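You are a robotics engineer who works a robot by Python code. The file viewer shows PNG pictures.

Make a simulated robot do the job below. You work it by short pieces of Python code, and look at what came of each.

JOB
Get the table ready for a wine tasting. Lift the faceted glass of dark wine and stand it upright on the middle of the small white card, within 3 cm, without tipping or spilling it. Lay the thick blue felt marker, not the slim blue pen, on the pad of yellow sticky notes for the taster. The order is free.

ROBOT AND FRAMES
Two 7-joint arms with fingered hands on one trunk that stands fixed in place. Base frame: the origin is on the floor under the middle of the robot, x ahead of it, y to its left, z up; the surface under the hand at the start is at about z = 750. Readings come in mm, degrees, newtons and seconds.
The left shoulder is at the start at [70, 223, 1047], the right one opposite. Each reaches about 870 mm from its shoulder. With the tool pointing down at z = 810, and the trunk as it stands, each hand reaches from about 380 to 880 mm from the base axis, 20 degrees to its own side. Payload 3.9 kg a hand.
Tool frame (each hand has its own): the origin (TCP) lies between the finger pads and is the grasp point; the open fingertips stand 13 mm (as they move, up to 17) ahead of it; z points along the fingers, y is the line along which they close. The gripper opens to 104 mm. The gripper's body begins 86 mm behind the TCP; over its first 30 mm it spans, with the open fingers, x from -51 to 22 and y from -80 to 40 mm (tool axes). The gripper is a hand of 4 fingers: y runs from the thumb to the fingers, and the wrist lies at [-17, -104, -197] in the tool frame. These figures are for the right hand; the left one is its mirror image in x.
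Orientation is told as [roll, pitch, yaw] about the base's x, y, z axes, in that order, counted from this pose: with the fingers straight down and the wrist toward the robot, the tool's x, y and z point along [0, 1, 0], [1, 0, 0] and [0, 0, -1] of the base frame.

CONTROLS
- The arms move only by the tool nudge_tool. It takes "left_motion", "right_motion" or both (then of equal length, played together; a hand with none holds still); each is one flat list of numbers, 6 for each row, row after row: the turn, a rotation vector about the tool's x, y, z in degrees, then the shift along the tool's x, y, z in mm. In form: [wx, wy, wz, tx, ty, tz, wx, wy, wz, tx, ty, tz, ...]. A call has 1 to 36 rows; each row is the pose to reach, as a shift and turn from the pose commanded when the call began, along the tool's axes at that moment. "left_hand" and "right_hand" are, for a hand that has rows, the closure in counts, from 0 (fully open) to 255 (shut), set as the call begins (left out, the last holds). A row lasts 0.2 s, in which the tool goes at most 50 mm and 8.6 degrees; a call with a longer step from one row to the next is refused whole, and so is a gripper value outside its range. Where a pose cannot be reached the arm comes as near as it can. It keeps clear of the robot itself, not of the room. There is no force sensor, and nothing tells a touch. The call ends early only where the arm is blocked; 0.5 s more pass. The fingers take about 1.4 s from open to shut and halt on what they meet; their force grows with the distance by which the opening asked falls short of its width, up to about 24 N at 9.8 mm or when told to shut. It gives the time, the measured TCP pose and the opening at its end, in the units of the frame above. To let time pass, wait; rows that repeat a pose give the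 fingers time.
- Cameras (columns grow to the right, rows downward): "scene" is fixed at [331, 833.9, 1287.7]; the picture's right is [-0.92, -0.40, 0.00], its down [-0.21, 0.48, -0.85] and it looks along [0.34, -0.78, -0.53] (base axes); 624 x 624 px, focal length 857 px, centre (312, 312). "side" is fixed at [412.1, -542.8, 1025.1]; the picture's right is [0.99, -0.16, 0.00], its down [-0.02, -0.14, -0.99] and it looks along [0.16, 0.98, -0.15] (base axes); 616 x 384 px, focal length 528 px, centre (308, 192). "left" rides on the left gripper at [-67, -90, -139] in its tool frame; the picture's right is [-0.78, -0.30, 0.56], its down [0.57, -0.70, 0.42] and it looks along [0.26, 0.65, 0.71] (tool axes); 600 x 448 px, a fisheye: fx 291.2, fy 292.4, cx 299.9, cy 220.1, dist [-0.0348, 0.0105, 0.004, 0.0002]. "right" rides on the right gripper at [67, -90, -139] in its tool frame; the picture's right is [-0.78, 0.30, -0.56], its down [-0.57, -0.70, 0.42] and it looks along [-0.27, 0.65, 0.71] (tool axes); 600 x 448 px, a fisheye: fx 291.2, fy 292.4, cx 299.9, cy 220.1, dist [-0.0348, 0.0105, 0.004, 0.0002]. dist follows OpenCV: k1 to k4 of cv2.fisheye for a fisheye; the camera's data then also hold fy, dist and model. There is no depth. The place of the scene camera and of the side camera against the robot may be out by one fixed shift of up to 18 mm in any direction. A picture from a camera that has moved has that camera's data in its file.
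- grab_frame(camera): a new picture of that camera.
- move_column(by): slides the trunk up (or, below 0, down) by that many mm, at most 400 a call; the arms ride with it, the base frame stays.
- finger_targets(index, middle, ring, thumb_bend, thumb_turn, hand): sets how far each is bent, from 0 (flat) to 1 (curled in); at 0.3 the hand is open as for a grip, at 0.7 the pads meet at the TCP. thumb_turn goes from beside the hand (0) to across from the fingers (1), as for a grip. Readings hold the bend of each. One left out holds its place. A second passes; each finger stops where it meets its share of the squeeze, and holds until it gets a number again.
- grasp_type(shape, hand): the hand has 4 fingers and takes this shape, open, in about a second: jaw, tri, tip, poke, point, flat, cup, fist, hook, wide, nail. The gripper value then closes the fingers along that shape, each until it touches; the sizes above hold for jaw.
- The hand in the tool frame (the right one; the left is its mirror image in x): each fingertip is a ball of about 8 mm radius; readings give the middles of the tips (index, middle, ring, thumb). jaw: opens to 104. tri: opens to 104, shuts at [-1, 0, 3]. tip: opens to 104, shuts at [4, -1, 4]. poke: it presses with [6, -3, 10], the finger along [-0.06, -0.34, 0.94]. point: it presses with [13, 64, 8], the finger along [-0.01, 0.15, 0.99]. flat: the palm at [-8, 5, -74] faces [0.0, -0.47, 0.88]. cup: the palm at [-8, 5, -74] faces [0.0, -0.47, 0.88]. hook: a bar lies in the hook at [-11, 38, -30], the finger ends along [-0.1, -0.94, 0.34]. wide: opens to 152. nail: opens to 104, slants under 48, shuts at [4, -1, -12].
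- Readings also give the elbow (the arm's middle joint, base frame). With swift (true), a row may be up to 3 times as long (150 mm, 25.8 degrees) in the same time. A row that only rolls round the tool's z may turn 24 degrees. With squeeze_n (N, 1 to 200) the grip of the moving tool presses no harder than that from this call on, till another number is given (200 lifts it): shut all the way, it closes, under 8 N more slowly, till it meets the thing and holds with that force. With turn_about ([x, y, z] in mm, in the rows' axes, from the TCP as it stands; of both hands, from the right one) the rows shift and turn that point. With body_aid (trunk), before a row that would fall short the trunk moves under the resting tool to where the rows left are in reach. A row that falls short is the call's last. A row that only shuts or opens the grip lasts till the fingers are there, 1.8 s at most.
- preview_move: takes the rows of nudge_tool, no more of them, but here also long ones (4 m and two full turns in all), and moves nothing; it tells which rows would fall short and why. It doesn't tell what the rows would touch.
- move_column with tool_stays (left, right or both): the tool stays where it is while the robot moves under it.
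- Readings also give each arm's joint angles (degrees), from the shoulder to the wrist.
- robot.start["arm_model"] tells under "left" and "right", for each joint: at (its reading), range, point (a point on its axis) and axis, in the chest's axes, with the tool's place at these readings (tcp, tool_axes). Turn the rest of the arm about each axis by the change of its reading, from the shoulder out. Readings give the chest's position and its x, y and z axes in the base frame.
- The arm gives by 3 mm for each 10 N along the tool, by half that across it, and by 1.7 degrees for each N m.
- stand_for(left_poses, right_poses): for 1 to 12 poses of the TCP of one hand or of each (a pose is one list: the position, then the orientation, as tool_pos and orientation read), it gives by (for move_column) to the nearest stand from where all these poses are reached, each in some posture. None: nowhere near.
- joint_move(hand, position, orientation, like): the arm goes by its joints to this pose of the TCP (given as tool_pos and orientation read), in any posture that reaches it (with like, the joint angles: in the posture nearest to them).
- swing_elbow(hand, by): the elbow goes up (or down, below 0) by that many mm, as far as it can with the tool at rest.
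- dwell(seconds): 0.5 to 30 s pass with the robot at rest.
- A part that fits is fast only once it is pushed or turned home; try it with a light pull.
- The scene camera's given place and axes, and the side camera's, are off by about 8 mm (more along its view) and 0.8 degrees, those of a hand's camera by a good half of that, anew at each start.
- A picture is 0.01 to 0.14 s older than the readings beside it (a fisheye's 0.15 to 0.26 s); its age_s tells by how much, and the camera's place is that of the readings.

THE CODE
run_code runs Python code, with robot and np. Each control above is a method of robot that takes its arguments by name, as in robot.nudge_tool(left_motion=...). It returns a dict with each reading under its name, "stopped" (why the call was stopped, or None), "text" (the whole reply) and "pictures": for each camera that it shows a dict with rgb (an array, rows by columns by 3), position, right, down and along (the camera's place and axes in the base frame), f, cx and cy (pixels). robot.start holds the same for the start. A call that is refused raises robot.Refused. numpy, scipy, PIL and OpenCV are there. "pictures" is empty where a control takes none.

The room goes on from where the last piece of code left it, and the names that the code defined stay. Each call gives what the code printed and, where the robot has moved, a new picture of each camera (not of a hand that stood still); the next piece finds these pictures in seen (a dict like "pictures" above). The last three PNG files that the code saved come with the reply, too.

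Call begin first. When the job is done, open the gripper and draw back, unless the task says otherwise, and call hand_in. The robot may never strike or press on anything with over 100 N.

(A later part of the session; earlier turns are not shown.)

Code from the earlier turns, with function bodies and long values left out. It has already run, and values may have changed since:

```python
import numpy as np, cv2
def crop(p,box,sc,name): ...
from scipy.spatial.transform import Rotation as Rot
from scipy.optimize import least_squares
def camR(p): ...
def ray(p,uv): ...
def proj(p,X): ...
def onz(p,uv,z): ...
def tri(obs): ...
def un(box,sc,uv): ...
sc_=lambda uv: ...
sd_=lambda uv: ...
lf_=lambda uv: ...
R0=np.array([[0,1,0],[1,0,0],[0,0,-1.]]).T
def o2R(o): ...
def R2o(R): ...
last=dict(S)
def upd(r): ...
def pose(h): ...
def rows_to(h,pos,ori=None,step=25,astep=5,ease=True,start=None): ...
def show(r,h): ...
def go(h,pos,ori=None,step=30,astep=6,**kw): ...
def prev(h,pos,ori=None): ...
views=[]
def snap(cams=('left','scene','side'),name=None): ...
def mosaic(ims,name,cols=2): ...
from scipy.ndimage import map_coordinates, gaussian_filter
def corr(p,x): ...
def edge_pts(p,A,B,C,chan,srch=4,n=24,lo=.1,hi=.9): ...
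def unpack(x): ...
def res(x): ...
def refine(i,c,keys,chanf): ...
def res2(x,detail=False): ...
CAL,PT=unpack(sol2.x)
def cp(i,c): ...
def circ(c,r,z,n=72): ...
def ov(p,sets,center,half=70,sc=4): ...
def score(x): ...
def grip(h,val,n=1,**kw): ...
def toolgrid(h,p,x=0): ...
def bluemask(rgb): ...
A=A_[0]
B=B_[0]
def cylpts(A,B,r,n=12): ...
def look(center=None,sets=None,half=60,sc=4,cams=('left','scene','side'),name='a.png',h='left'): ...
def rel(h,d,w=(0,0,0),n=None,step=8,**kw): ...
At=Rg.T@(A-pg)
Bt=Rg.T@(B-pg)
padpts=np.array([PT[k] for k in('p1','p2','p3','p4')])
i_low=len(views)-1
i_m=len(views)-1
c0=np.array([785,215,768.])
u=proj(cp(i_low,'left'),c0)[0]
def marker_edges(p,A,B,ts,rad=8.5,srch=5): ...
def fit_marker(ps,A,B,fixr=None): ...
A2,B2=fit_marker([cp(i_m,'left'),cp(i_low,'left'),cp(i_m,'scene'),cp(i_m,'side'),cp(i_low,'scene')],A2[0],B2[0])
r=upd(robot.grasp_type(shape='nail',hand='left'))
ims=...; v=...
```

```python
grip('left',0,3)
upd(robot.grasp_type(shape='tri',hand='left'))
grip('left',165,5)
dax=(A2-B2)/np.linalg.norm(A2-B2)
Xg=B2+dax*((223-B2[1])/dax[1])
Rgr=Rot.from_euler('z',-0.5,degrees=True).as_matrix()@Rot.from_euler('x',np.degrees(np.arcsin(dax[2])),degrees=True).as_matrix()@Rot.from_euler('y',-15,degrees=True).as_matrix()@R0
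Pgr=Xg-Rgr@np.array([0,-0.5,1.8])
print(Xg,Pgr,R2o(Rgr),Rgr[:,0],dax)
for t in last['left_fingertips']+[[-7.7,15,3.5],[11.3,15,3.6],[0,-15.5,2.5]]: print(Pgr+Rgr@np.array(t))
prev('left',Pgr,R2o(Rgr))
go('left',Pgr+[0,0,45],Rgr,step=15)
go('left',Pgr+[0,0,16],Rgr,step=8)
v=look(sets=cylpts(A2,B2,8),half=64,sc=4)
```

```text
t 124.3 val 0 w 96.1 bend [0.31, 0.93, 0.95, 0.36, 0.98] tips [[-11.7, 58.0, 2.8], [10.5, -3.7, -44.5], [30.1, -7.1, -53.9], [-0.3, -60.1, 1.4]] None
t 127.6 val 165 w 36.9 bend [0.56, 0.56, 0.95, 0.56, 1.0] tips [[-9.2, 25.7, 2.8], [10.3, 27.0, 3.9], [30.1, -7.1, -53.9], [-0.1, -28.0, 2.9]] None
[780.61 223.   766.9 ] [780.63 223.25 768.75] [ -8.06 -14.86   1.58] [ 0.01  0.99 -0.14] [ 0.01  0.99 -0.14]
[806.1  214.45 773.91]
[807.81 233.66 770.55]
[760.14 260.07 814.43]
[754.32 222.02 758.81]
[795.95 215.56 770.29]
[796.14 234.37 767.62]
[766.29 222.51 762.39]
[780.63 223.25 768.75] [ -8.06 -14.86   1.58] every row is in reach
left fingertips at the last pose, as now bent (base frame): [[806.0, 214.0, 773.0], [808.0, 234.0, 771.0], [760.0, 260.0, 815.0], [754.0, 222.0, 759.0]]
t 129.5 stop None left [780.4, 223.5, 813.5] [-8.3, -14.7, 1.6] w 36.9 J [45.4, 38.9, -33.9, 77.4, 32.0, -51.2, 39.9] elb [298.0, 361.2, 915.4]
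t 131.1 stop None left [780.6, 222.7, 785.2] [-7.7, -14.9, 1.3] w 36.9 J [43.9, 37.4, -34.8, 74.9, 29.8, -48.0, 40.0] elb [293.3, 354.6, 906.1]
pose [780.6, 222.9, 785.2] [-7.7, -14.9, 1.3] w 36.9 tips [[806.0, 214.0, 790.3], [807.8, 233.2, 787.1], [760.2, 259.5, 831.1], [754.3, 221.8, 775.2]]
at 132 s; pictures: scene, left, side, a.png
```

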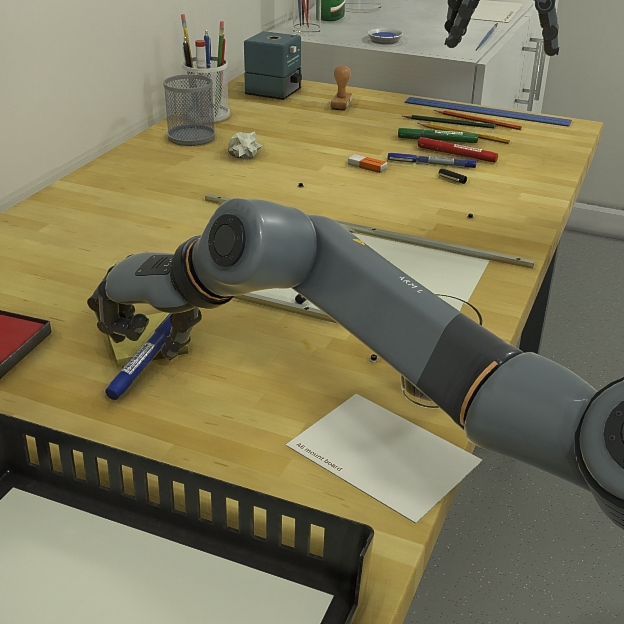

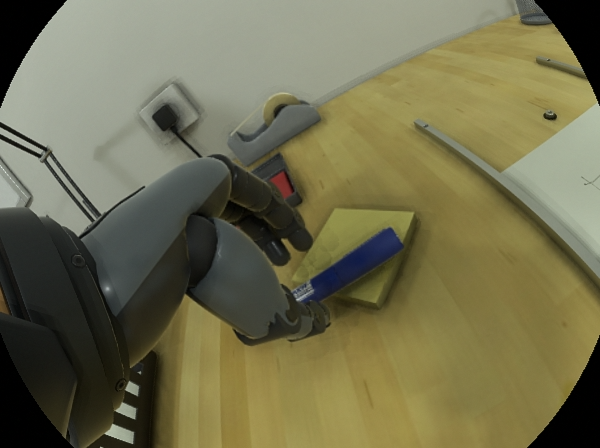

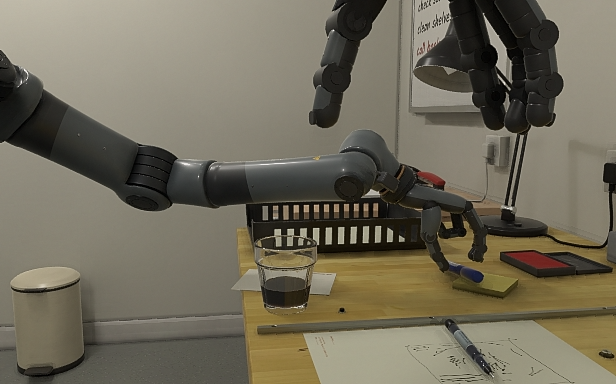

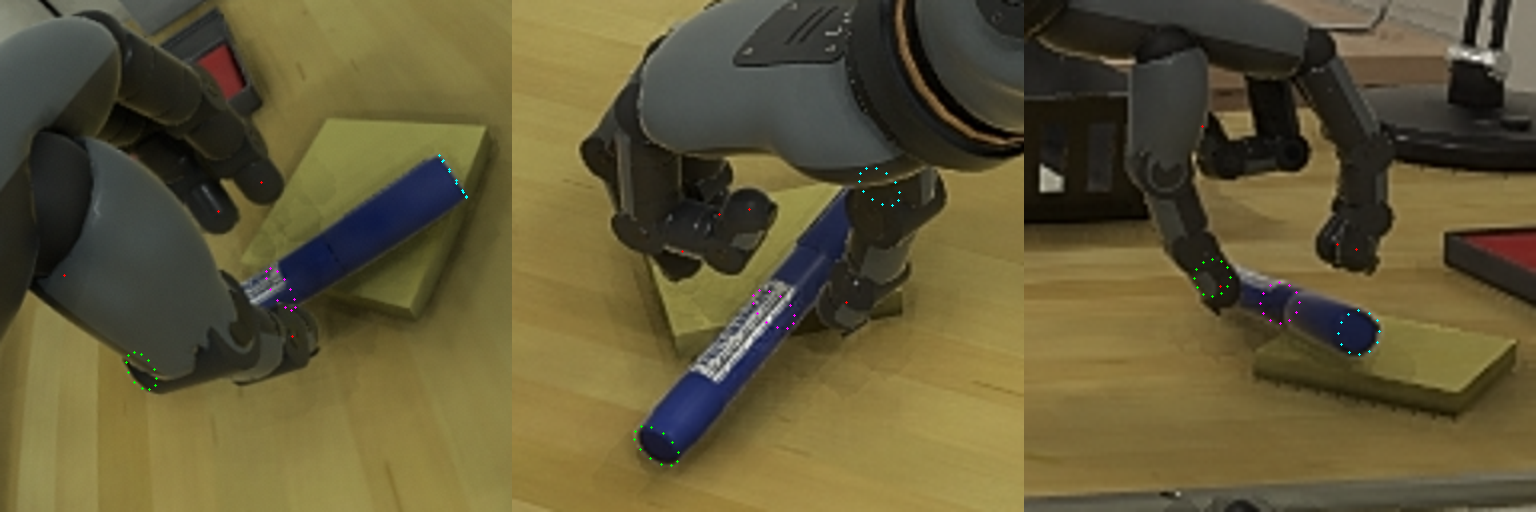

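```python
grip('left',182,3)
rel('left',Pgr+[0,0,3]-pose('left')[0],step=5)
rel('left',Pgr-pose('left')[0],step=2)
grip('left',205,3,squeeze_n=4)
grip('left',230,4,squeeze_n=4)
v=look(sets=cylpts(A2,B2,8),half=64,sc=4); print(last['left_bend'],last['left_fingertips'])
def inhand(i,a0,b0):
    st=views[i]['state']; p0=np.array(st['left_tool_pos']); Rm=o2R(st['left_orientation'])
    a,b=fit_marker([cp(i,c) for c in('left','scene','side')],a0,b0)
    print(i,'tool',Rm.T@(a-p0),Rm.T@(b-p0),'mid',Rm.T@((a+b)/2-p0)); return Rm.T@(a-p0),Rm.T@(b-p0)
At,Bt=inhand(len(views)-1,A2,B2)
```

```text
t 135.3 val 182 w 29.7 bend [0.59, 0.59, 0.95, 0.59, 1.0] tips [[-9.5, 22.0, 4.0], [11.4, 23.4, 3.9], [30.1, -7.1, -53.9], [0.1, -24.7, 3.0]] None
t 136.7 None [781.8, 224.1, 772.2] [-7.7, -14.9, 1.3] w 29.7 d [  1.2   1.1 -13.1] [[-8.5, 22.4, 4.3], [11.4, 23.4, 3.9], [30.1, -7.1, -53.9], [0.1, -24.7, 3.0]]
t 137.8 None [779.0, 221.9, 769.3] [-7.7, -14.9, 1.3] w 29.2 d [-2.8 -2.2 -2.9] [[-8.5, 22.4, 4.3], [11.4, 23.4, 3.9], [30.1, -7.1, -53.9], [0.1, -23.4, 3.0]]
t 139.4 val 205 w 19.5 bend [0.62, 0.63, 0.95, 0.63, 1.0] tips [[-7.7, 18.5, 4.6], [10.3, 17.3, 3.9], [30.1, -7.1, -53.9], [-0.2, -19.2, 2.7]] None
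t 140.8 val 230 w 14.3 bend [0.65, 0.65, 0.99, 0.65, 1.0] tips [[-7.9, 15.0, 4.4], [11.2, 15.6, 4.5], [30.0, -6.1, -59.6], [-1.0, -14.9, 2.8]] None
pose [779.2, 221.8, 769.5] [-7.7, -15.0, 1.3] w 14.3 tips [[794.7, 213.7, 770.2], [795.6, 232.7, 767.8], [758.2, 259.0, 821.1], [765.5, 220.1, 763.1]]
[0.65, 0.65, 0.99, 0.65, 1.0] [[-7.9, 15.0, 4.4], [11.2, 15.6, 4.5], [30.0, -6.1, -59.6], [-1.0, -14.9, 2.8]]
fit [774.7  292.6  765.16] [781.92 157.87 774.92] r [7.96 8.31] n 51 med 0.15837025413588357
22 tool [70.71 -3.92 -6.09] [-64.05   2.63   3.71] mid [ 3.33 -0.65 -1.19]
at 142 s; pictures: scene, left, side, a.png
```

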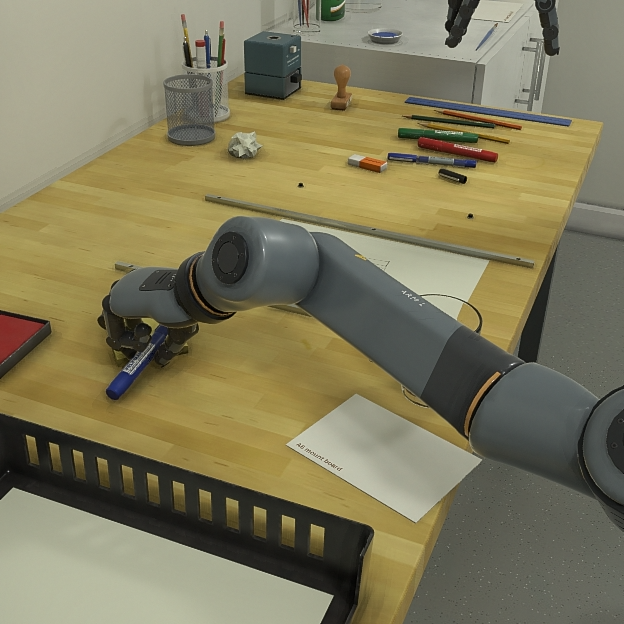

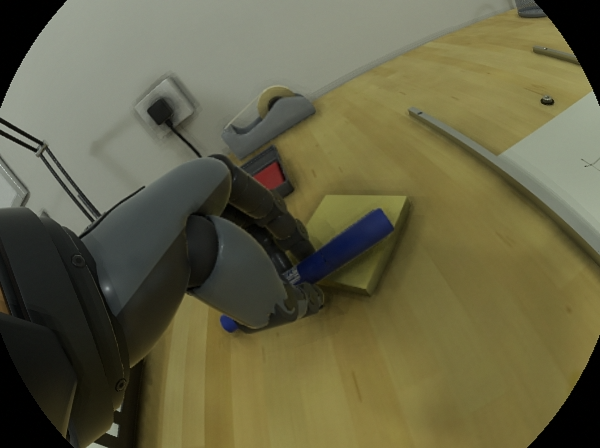

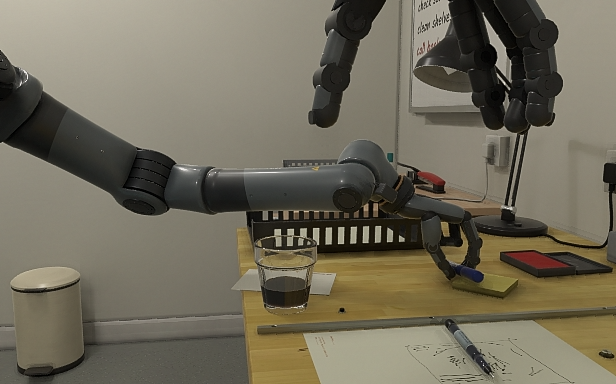

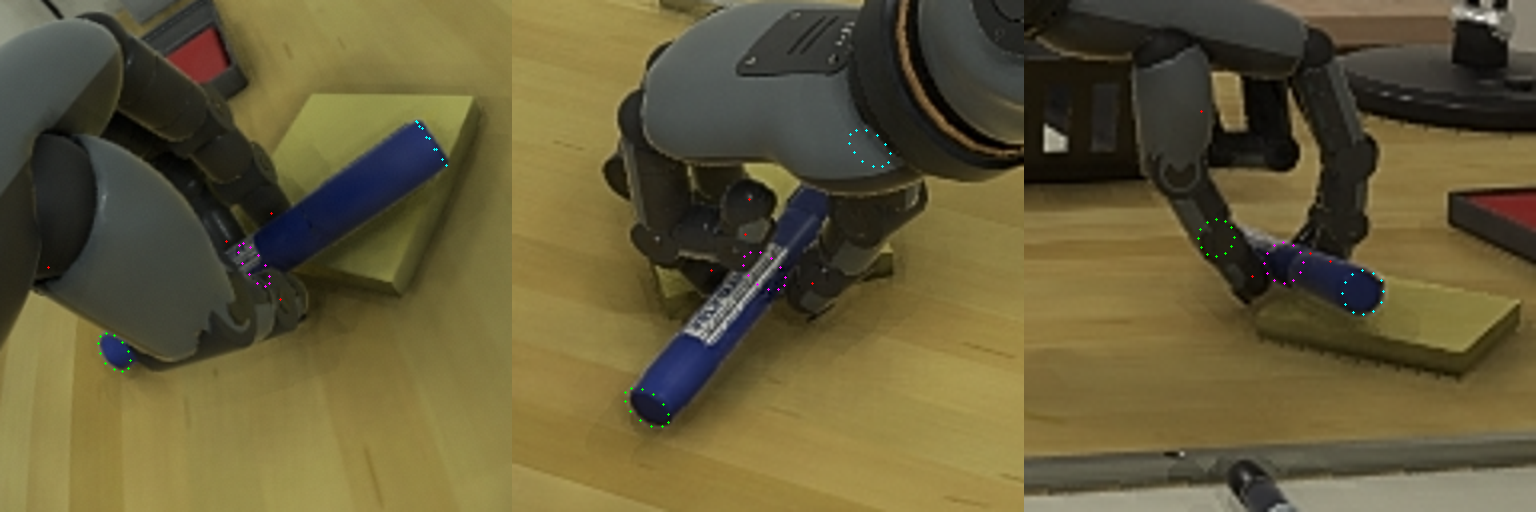

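```python
pg,Rg=pose('left'); At=Rg.T@(A2-pg); Bt=Rg.T@(B2-pg); print(At,Bt)
go('left',pg+[0,0,6.5],[0,-2,0],step=3,astep=2.5)
p0,Rm=pose('left')
v=look(sets=[padpts]+cylpts(p0+Rm@At,p0+Rm@Bt,8),half=64,sc=4); print(last['left_bend'],last['left_fingertips'])
```

```text
[70.88  0.34  3.04] [-64.06   1.06   2.37]
t 146.3 stop None left [779.5, 221.3, 775.1] [-0.5, -2.0, 0.3] w 15.3 J [54.7, 34.1, -40.5, 63.3, 38.1, -60.3, 32.9] elb [330.5, 325.5, 938.0]
pose [779.4, 221.4, 775.0] [-0.5, -2.0, 0.3] w 15.4 tips [[794.6, 213.5, 771.2], [795.1, 232.6, 770.9], [771.3, 252.0, 835.2], [764.2, 222.2, 772.7]]
[0.65, 0.64, 1.0, 0.64, 1.0] [[-7.9, 15.0, 4.4], [11.2, 15.6, 4.5], [30.1, -5.8, -60.7], [0.9, -15.3, 1.8]]
at 148 s; pictures: scene, left, side, a.png
```

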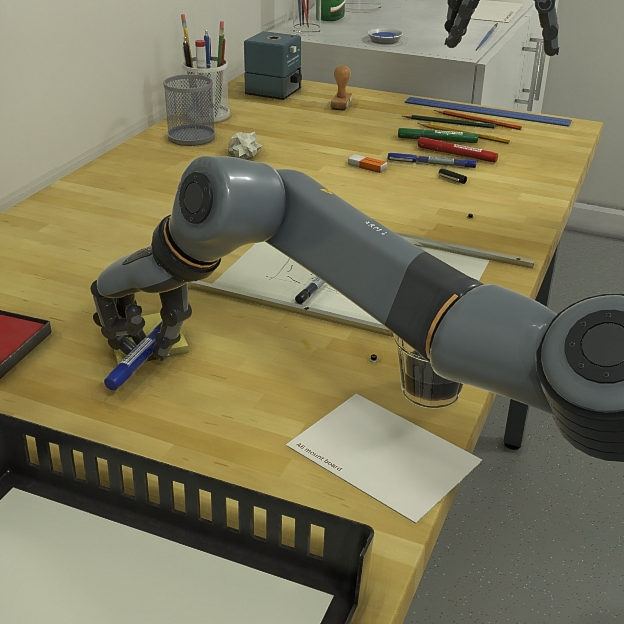

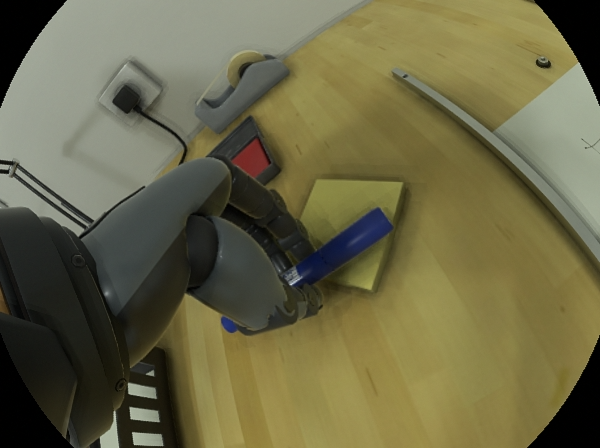

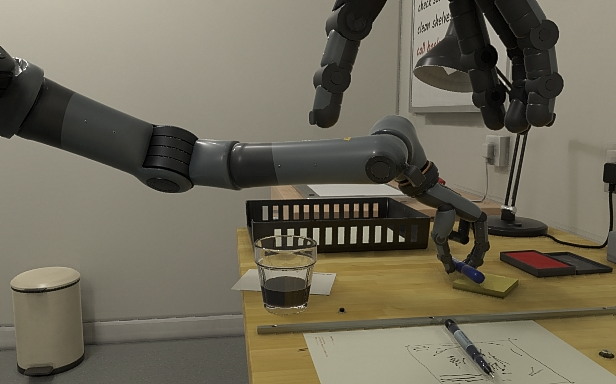

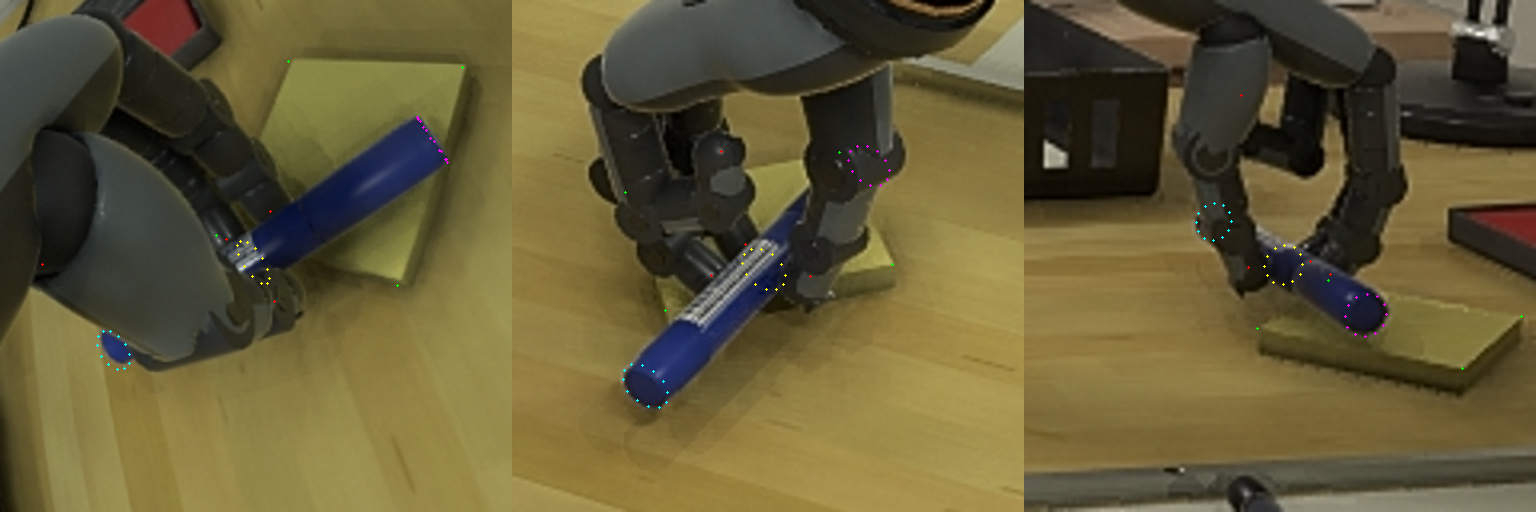

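```python
rel('left',[0,0,1.5])
r=rel('left',np.array([808.3,185.3,776.5])-pose('left')[0],w=(0.5,0,-0.3),step=7)
if r['left_width']>11:
    rel('left',[0,0,772.6-pose('left')[0][2]],step=2)
p0,Rm=pose('left')
v=look(sets=[padpts]+cylpts(p0+Rm@At,p0+Rm@Bt,8),half=64,sc=4); print(last['left_bend'],last['left_fingertips'])
```

```text
t 150.0 None [779.2, 223.1, 776.6] [-0.5, -2.0, 0.3] w 15.4 d [-0.2  1.7  1.6] [[-7.9, 15.0, 4.4], [11.2, 15.6, 4.5], [30.1, -5.8, -60.7], [-0.1, -14.8, 2.7]]
t 152.6 None [808.3, 185.2, 776.8] [0.2, -2.0, 0.3] w 12.8 d [ 29.1 -37.9   0.2] [[-7.9, 15.0, 4.4], [10.8, 13.6, 3.3], [30.1, -5.8, -60.7], [0.5, -14.4, 3.1]]
t 153.6 None [808.6, 184.6, 773.4] [0.1, -2.1, 0.1] w 14.8 d [ 0.3 -0.6 -3.4] [[-7.9, 15.0, 4.4], [10.9, 14.6, 3.3], [30.1, -5.8, -60.7], [0.5, -14.4, 3.1]]
pose [808.5, 184.6, 773.4] [0.2, -2.0, 0.3] w 15.0 tips [[823.7, 176.8, 769.5], [823.1, 195.6, 770.6], [800.4, 214.4, 834.0], [794.2, 185.0, 769.8]]
[0.65, 0.65, 1.0, 0.64, 1.0] [[-7.9, 15.0, 4.4], [10.9, 14.6, 3.3], [30.1, -5.8, -60.7], [0.5, -14.4, 3.1]]
at 155 s; pictures: scene, left, side, a.png
```

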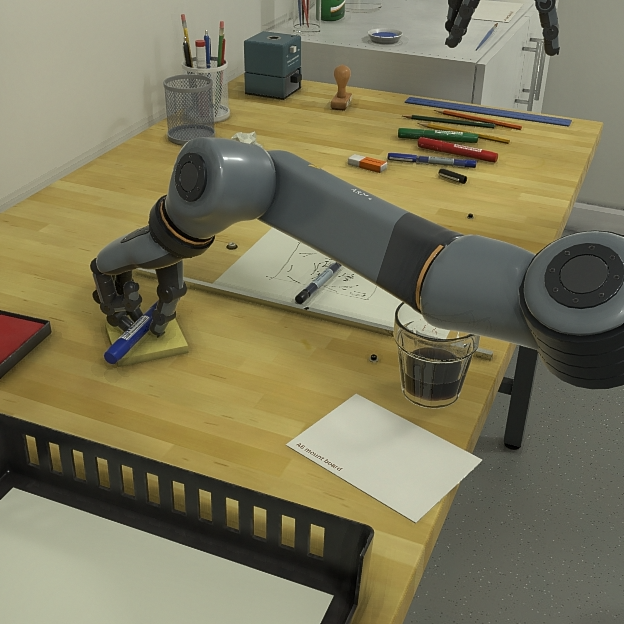

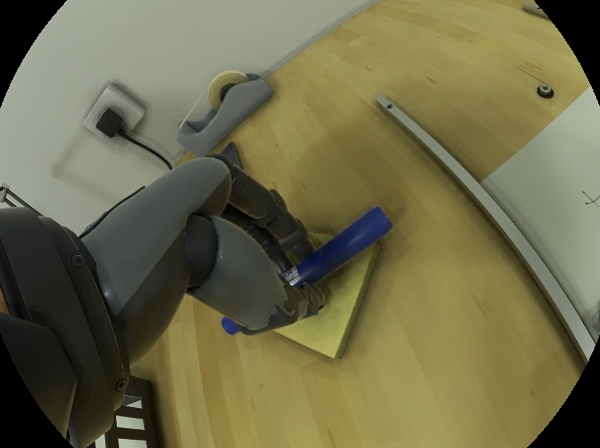

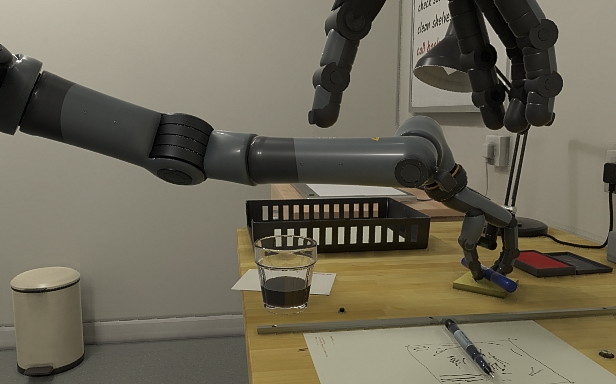

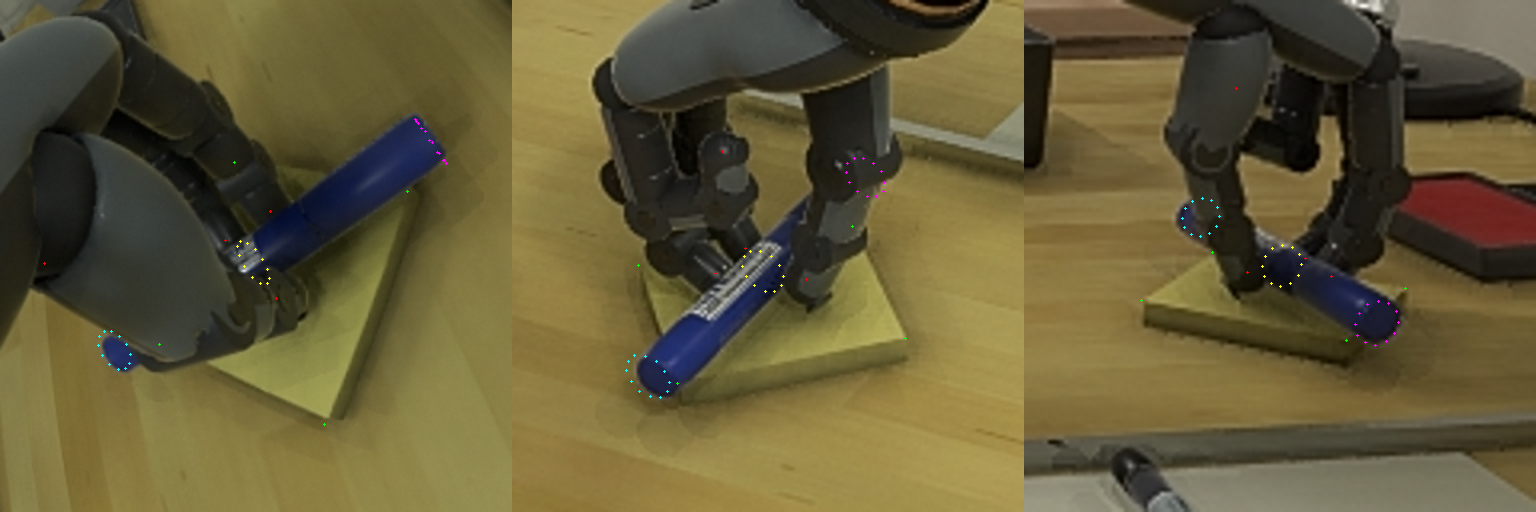

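```python
rel('left',[0,0,-1.4])
grip('left',212,3)
grip('left',195,3)
v=look(sets=[padpts],half=64,sc=4)
```

```text
t 157.2 None [808.5, 184.4, 773.3] [0.1, -2.2, 0.1] w 15.1 d [ 0.  -0.2 -0.1] [[-7.9, 15.0, 4.4], [10.9, 14.6, 3.3], [30.1, -5.8, -60.7], [0.5, -14.4, 3.1]]
t 158.3 val 212 w 17.4 bend [0.63, 0.63, 1.0, 0.63, 1.0] tips [[-8.4, 17.2, 4.0], [10.9, 16.3, 3.5], [30.1, -5.8, -60.7], [0.3, -15.7, 1.9]] None
t 159.4 val 195 w 23.8 bend [0.62, 0.61, 1.0, 0.6, 1.0] tips [[-7.8, 18.4, 4.1], [11.0, 19.7, 3.1], [30.1, -5.8, -60.7], [-0.3, -20.1, 2.9]] None
pose [808.5, 184.5, 772.4] [0.1, -2.2, 0.1] w 23.8 tips [[827.1, 176.7, 769.0], [828.3, 195.5, 770.1], [800.3, 214.5, 832.9], [787.8, 184.6, 769.1]]
at 161 s; pictures: scene, left, side, a.png
```

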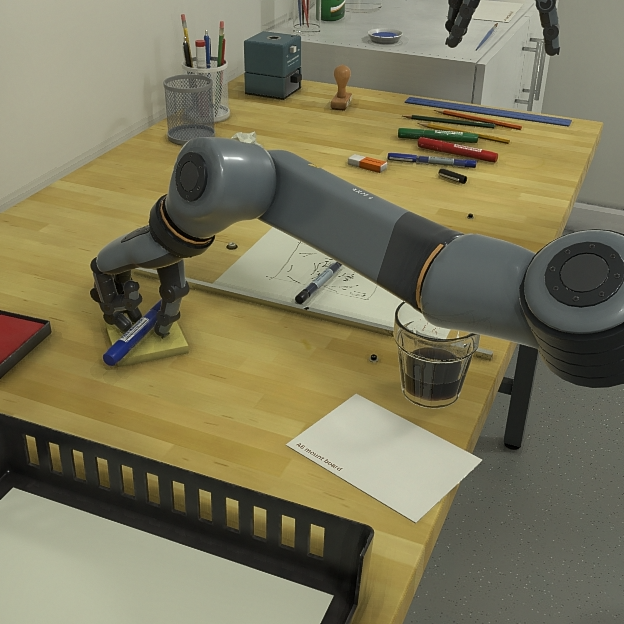

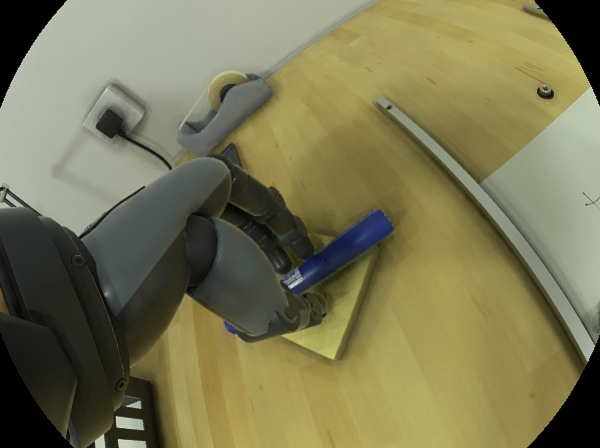

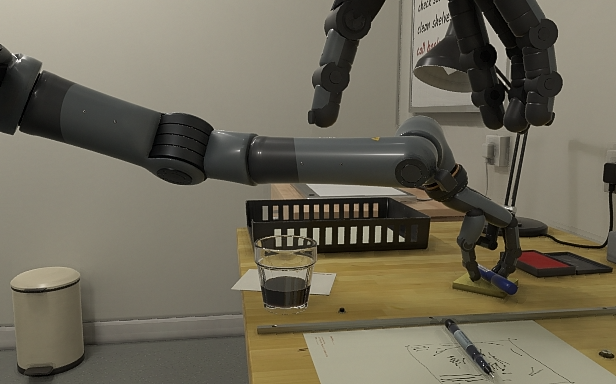

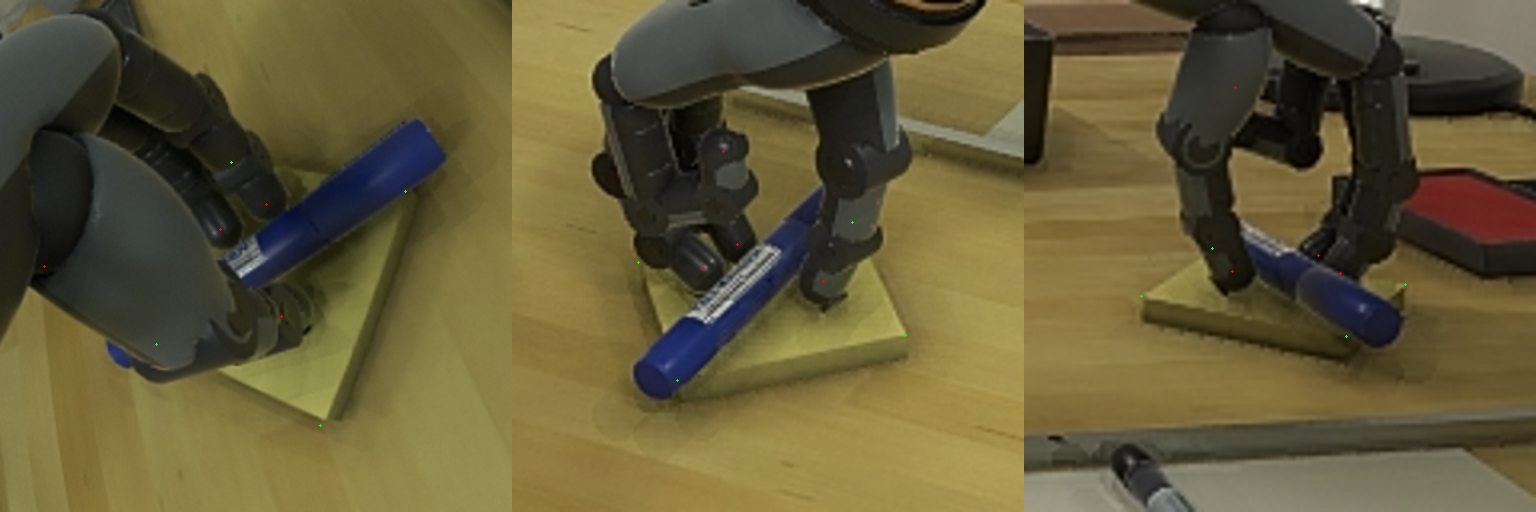

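```python
rel('left',[0,0,2.0])
grip('left',178,3)
grip('left',150,3)
v=look(sets=[padpts],half=64,sc=4)
```

```text
t 163.2 None [808.5, 184.7, 772.5] [0.2, -1.9, 0.2] w 23.3 d [0.  0.2 0.1] [[-7.8, 18.4, 4.1], [11.0, 19.7, 3.1], [30.1, -5.8, -60.7], [-0.6, -20.1, 3.5]]
t 164.5 val 178 w 31.6 bend [0.58, 0.58, 0.95, 0.58, 1.0] tips [[-9.1, 23.3, 4.2], [10.7, 23.4, 3.6], [30.1, -6.5, -54.1], [0.4, -25.4, 2.9]] None
t 165.9 val 150 w 45.3 bend [0.54, 0.54, 0.95, 0.51, 1.0] tips [[-8.6, 28.8, 3.7], [10.5, 28.5, 4.5], [30.1, -6.5, -54.1], [-0.1, -33.1, 2.9]] None
pose [807.7, 183.2, 774.5] [0.2, -1.9, 0.1] w 41.9 tips [[836.6, 174.7, 771.7], [836.3, 193.8, 771.0], [799.4, 213.1, 828.5], [776.1, 183.4, 769.8]]
at 167 s; pictures: scene, left, side, a.png
```

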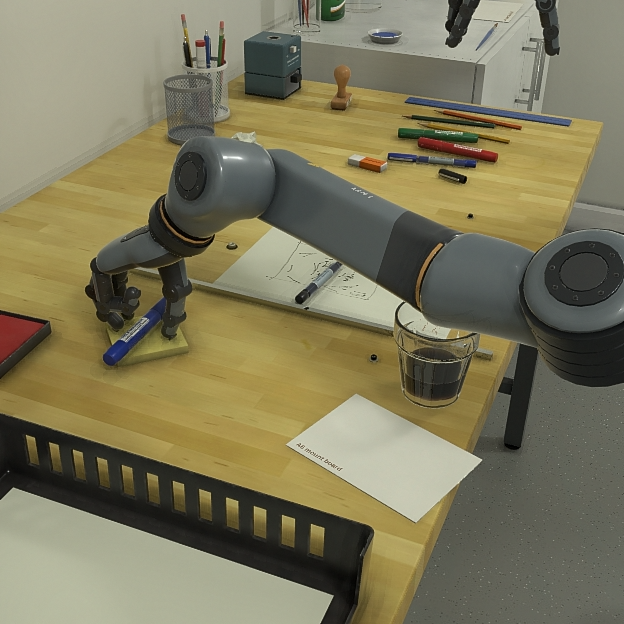

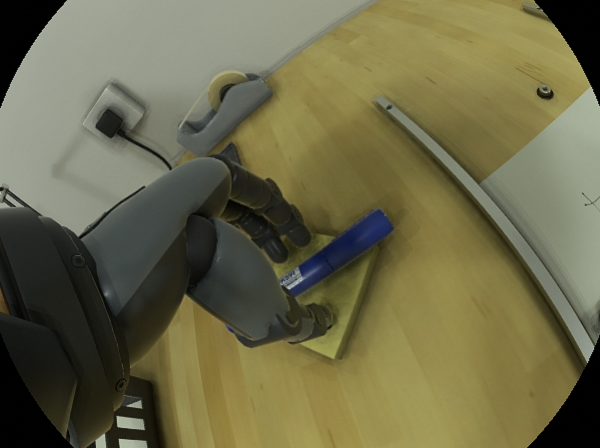

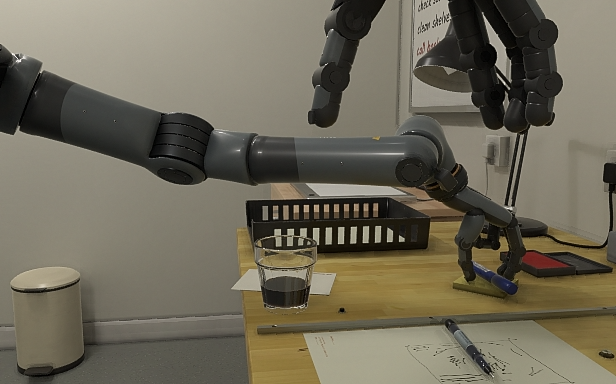

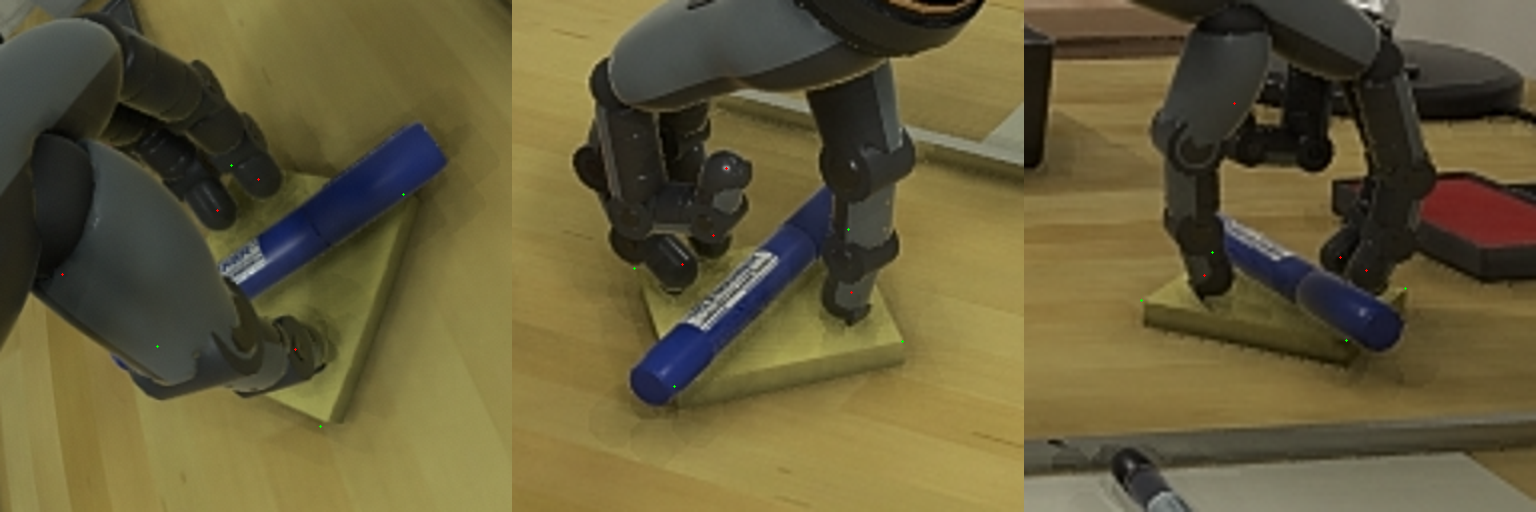

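```python
rel('left',[0,0,25],step=8)
go('left',[760,230,900],[0,0,0],step=25)
grip('left',0,4,squeeze_n=15)
upd(robot.grasp_type(shape='jaw',hand='left'))
v=snap(('left','scene','side','right')); i_p=len(views)-1
A3,B3=fit_marker([cp(i_p,c) for c in('left','scene','side')],np.array([807,255,768.]),np.array([811,121,768.]))
print((A3+B3)/2)
c0=np.array([808,188,768.])
mosaic([ov(corr(v[c],CAL[c]),[padpts]+cylpts(A3,B3,8),c0,half=h_,sc=512/2/h_) for c,h_ in(('left',64),('scene',64),('side',50))],'a.png',3)
for yaw in(0,-20,-40):
    prev('left',[497,147,823],[0,0,yaw]); 
```

```text
t 170.3 None [808.8, 184.4, 797.9] [0.2, -1.9, -0.3] w 42.8 d [ 1.1  1.2 23.4] [[-8.6, 28.8, 3.7], [10.5, 28.5, 4.5], [30.1, -6.5, -54.1], [0.2, -29.7, 2.8]]
t 172.3 stop None left [759.3, 228.2, 900.1] [0.3, -0.1, 0.1] w 43.0 J [61.0, 40.3, -35.0, 73.4, 44.0, -76.9, 31.7] elb [338.9, 346.2, 981.3]
t 174.6 val 0 w 102.5 bend [0.33, 0.3, 0.95, 0.3, 0.97] tips [[-12.3, 55.8, 2.6], [11.1, 60.0, 4.4], [30.1, -6.5, -54.1], [-0.1, -60.3, 1.3]] None
fit [808.9  255.06 767.34] [812.7  121.05 767.53] r [8.09 8.58] n 122 med 0.2345442222563907
[810.8  188.05 767.43]
[497, 147, 823] [0, 0, 0] every row is in reach
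left fingertips at the last pose, as now bent (base frame): [[553.0, 136.0, 819.0], [558.0, 159.0, 819.0], [558.0, 183.0, 823.0], [438.0, 148.0, 822.0]]
[497, 147, 823] [0, 0, -20] every row is in reach
left fingertips at the last pose, as now bent (base frame): [[545.0, 118.0, 819.0], [558.0, 138.0, 819.0], [566.0, 160.0, 823.0], [441.0, 168.0, 822.0]]
[497, 147, 823] [0, 0, -40] every row is in reach
left fingertips at the last pose, as now bent (base frame): [[532.0, 103.0, 819.0], [551.0, 118.0, 819.0], [566.0, 136.0, 823.0], [452.0, 186.0, 822.0]]
at 178 s; pictures: scene, left, side, a.png
```

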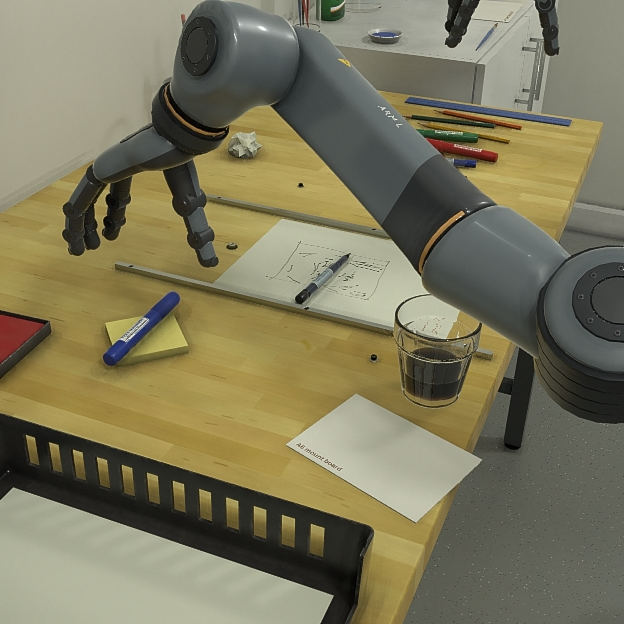

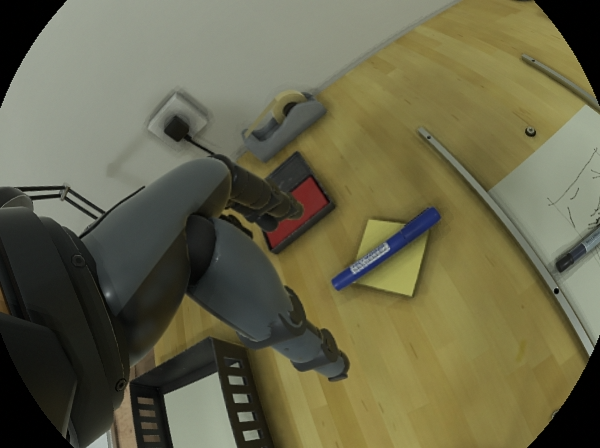

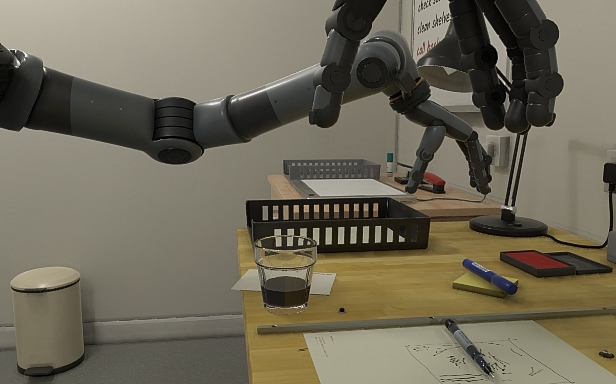

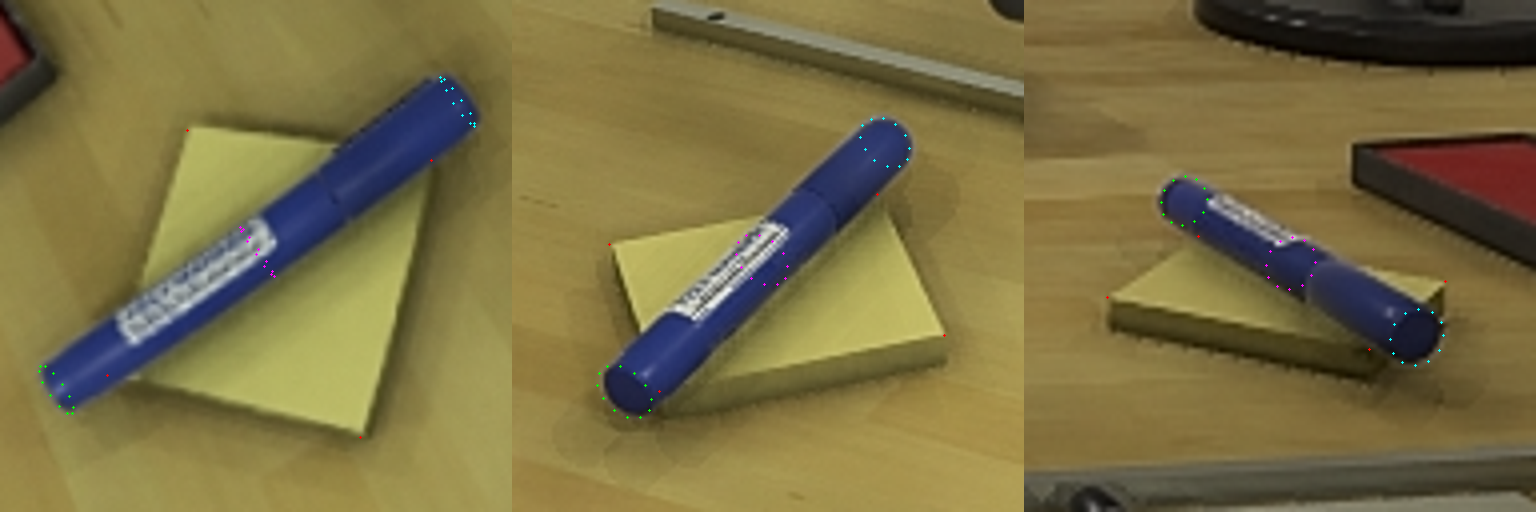

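```python
gc=np.array([496.6,146.9]); Rq=o2R([0,0,-10])
Pq=np.r_[gc,824.]-Rq@np.array([5,2.0,0]); print(Pq)
go('left',[600,190,915],[0,0,-10],step=30)
go('left',[Pq[0],Pq[1],905],[0,0,-10],step=25)
go('left',[Pq[0],Pq[1],866],[0,0,-10],step=12)
def gsets(c,dz=0): return [circ(c,40.4,839.4+dz,36),circ(c,28,750.5+dz,24)]
v=look(center=np.r_[gc,825],sets=gsets(gc),half=72,sc=3.6); print(last['left_fingertips'])
```

```text
[493.76 142.32 824.  ]
t 181.8 stop None left [601.9, 191.9, 915.9] [-0.1, -0.3, -9.9] w 102.5 J [40.7, 52.4, -24.5, 117.3, 48.9, -88.9, 39.5] elb [260.2, 419.9, 939.2]
t 183.9 stop None left [493.5, 140.8, 905.2] [0.1, 0.2, -10.0] w 102.5 J [32.9, 53.1, -25.5, 139.4, 45.0, -98.1, 53.2] elb [235.6, 431.4, 915.4]
t 185.5 stop None left [493.4, 142.3, 866.0] [0.1, 0.3, -10.0] w 102.5 J [27.8, 53.6, -28.8, 139.2, 39.3, -93.0, 52.7] elb [213.1, 434.7, 904.8]
pose [493.3, 142.4, 866.1] [0.1, 0.3, -10.0] w 102.5 tips [[546.1, 120.6, 863.2], [554.3, 142.9, 861.4], [558.6, 166.6, 865.5], [433.9, 152.8, 865.1]]
[[-12.3, 55.8, 2.6], [11.1, 60.0, 4.4], [35.2, 60.1, 0.3], [-0.1, -60.3, 1.3]]
at 187 s; pictures: scene, left, side, a.png
```

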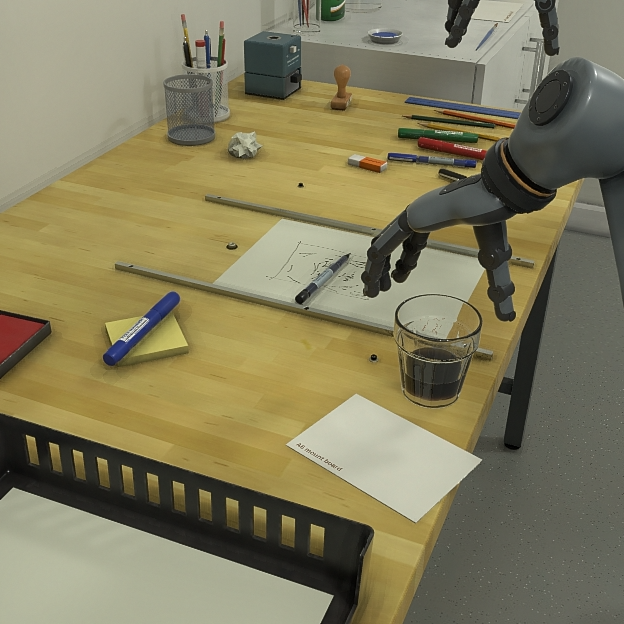

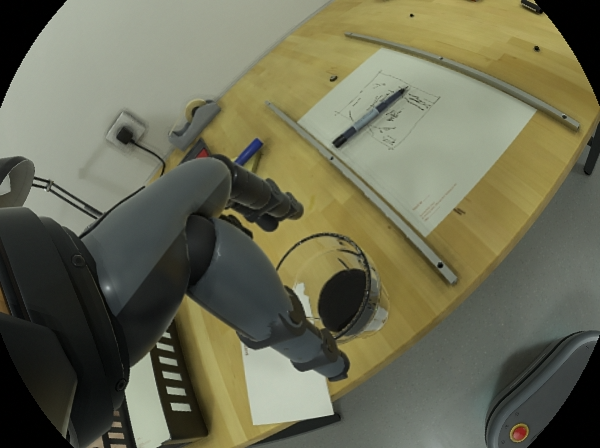

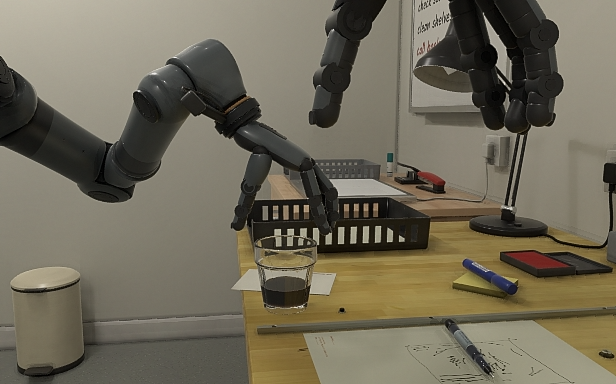

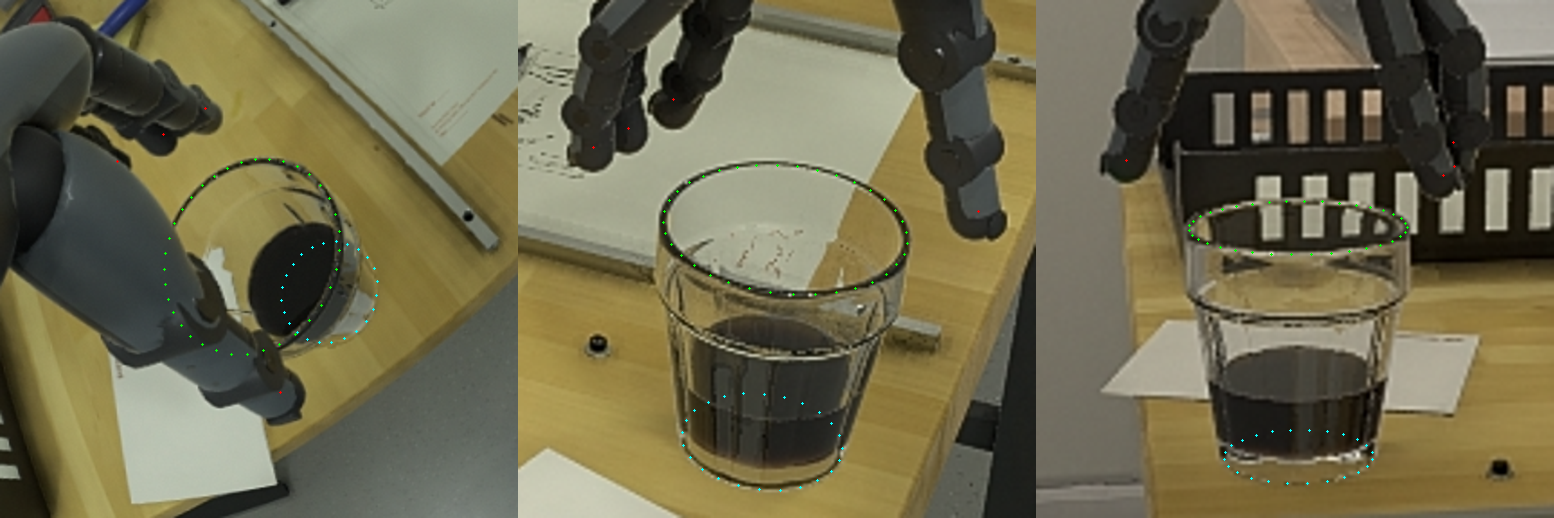

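```python
prev('left',[506.5,250.8,838],[0,0,-10]); prev('left',[506.5,250.8,824],[0,0,-10])
go('left',[Pq[0],Pq[1],842],[0,0,-10],step=7)
go('left',Pq,[0,0,-10],step=5)
v=look(center=np.r_[gc,815],sets=gsets(gc),half=72,sc=3.6); print(last['left_fingertips'])
```

```text
[506.5, 250.8, 838] [0, 0, -10] every row is in reach
left fingertips at the last pose, as now bent (base frame): [[558.0, 230.0, 833.0], [567.0, 252.0, 833.0], [571.0, 275.0, 837.0], [447.0, 262.0, 836.0]]
[506.5, 250.8, 824] [0, 0, -10] every row is in reach
left fingertips at the last pose, as now bent (base frame): [[558.0, 230.0, 819.0], [567.0, 252.0, 819.0], [571.0, 275.0, 823.0], [447.0, 262.0, 822.0]]
t 190.5 stop None left [493.2, 142.5, 840.4] [-0.5, 0.2, -9.8] w 102.5 J [24.6, 53.6, -31.0, 138.4, 35.4, -89.2, 52.5] elb [205.7, 438.7, 896.5]
t 192.1 stop None left [493.5, 142.0, 824.6] [0.4, -0.2, -10.4] w 103.9 J [23.7, 54.5, -33.5, 137.9, 33.1, -86.7, 52.7] elb [197.7, 439.9, 897.7]
pose [493.4, 142.0, 824.7] [0.4, -0.2, -10.4] w 101.8 tips [[549.2, 120.2, 821.4], [554.4, 142.1, 820.6], [558.9, 165.8, 824.9], [434.1, 152.8, 823.2]]
[[-11.4, 58.8, 3.4], [11.1, 60.0, 4.4], [35.2, 60.1, 0.3], [-0.1, -60.3, 1.3]]
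at 193 s; pictures: scene, left, side, a.png
```

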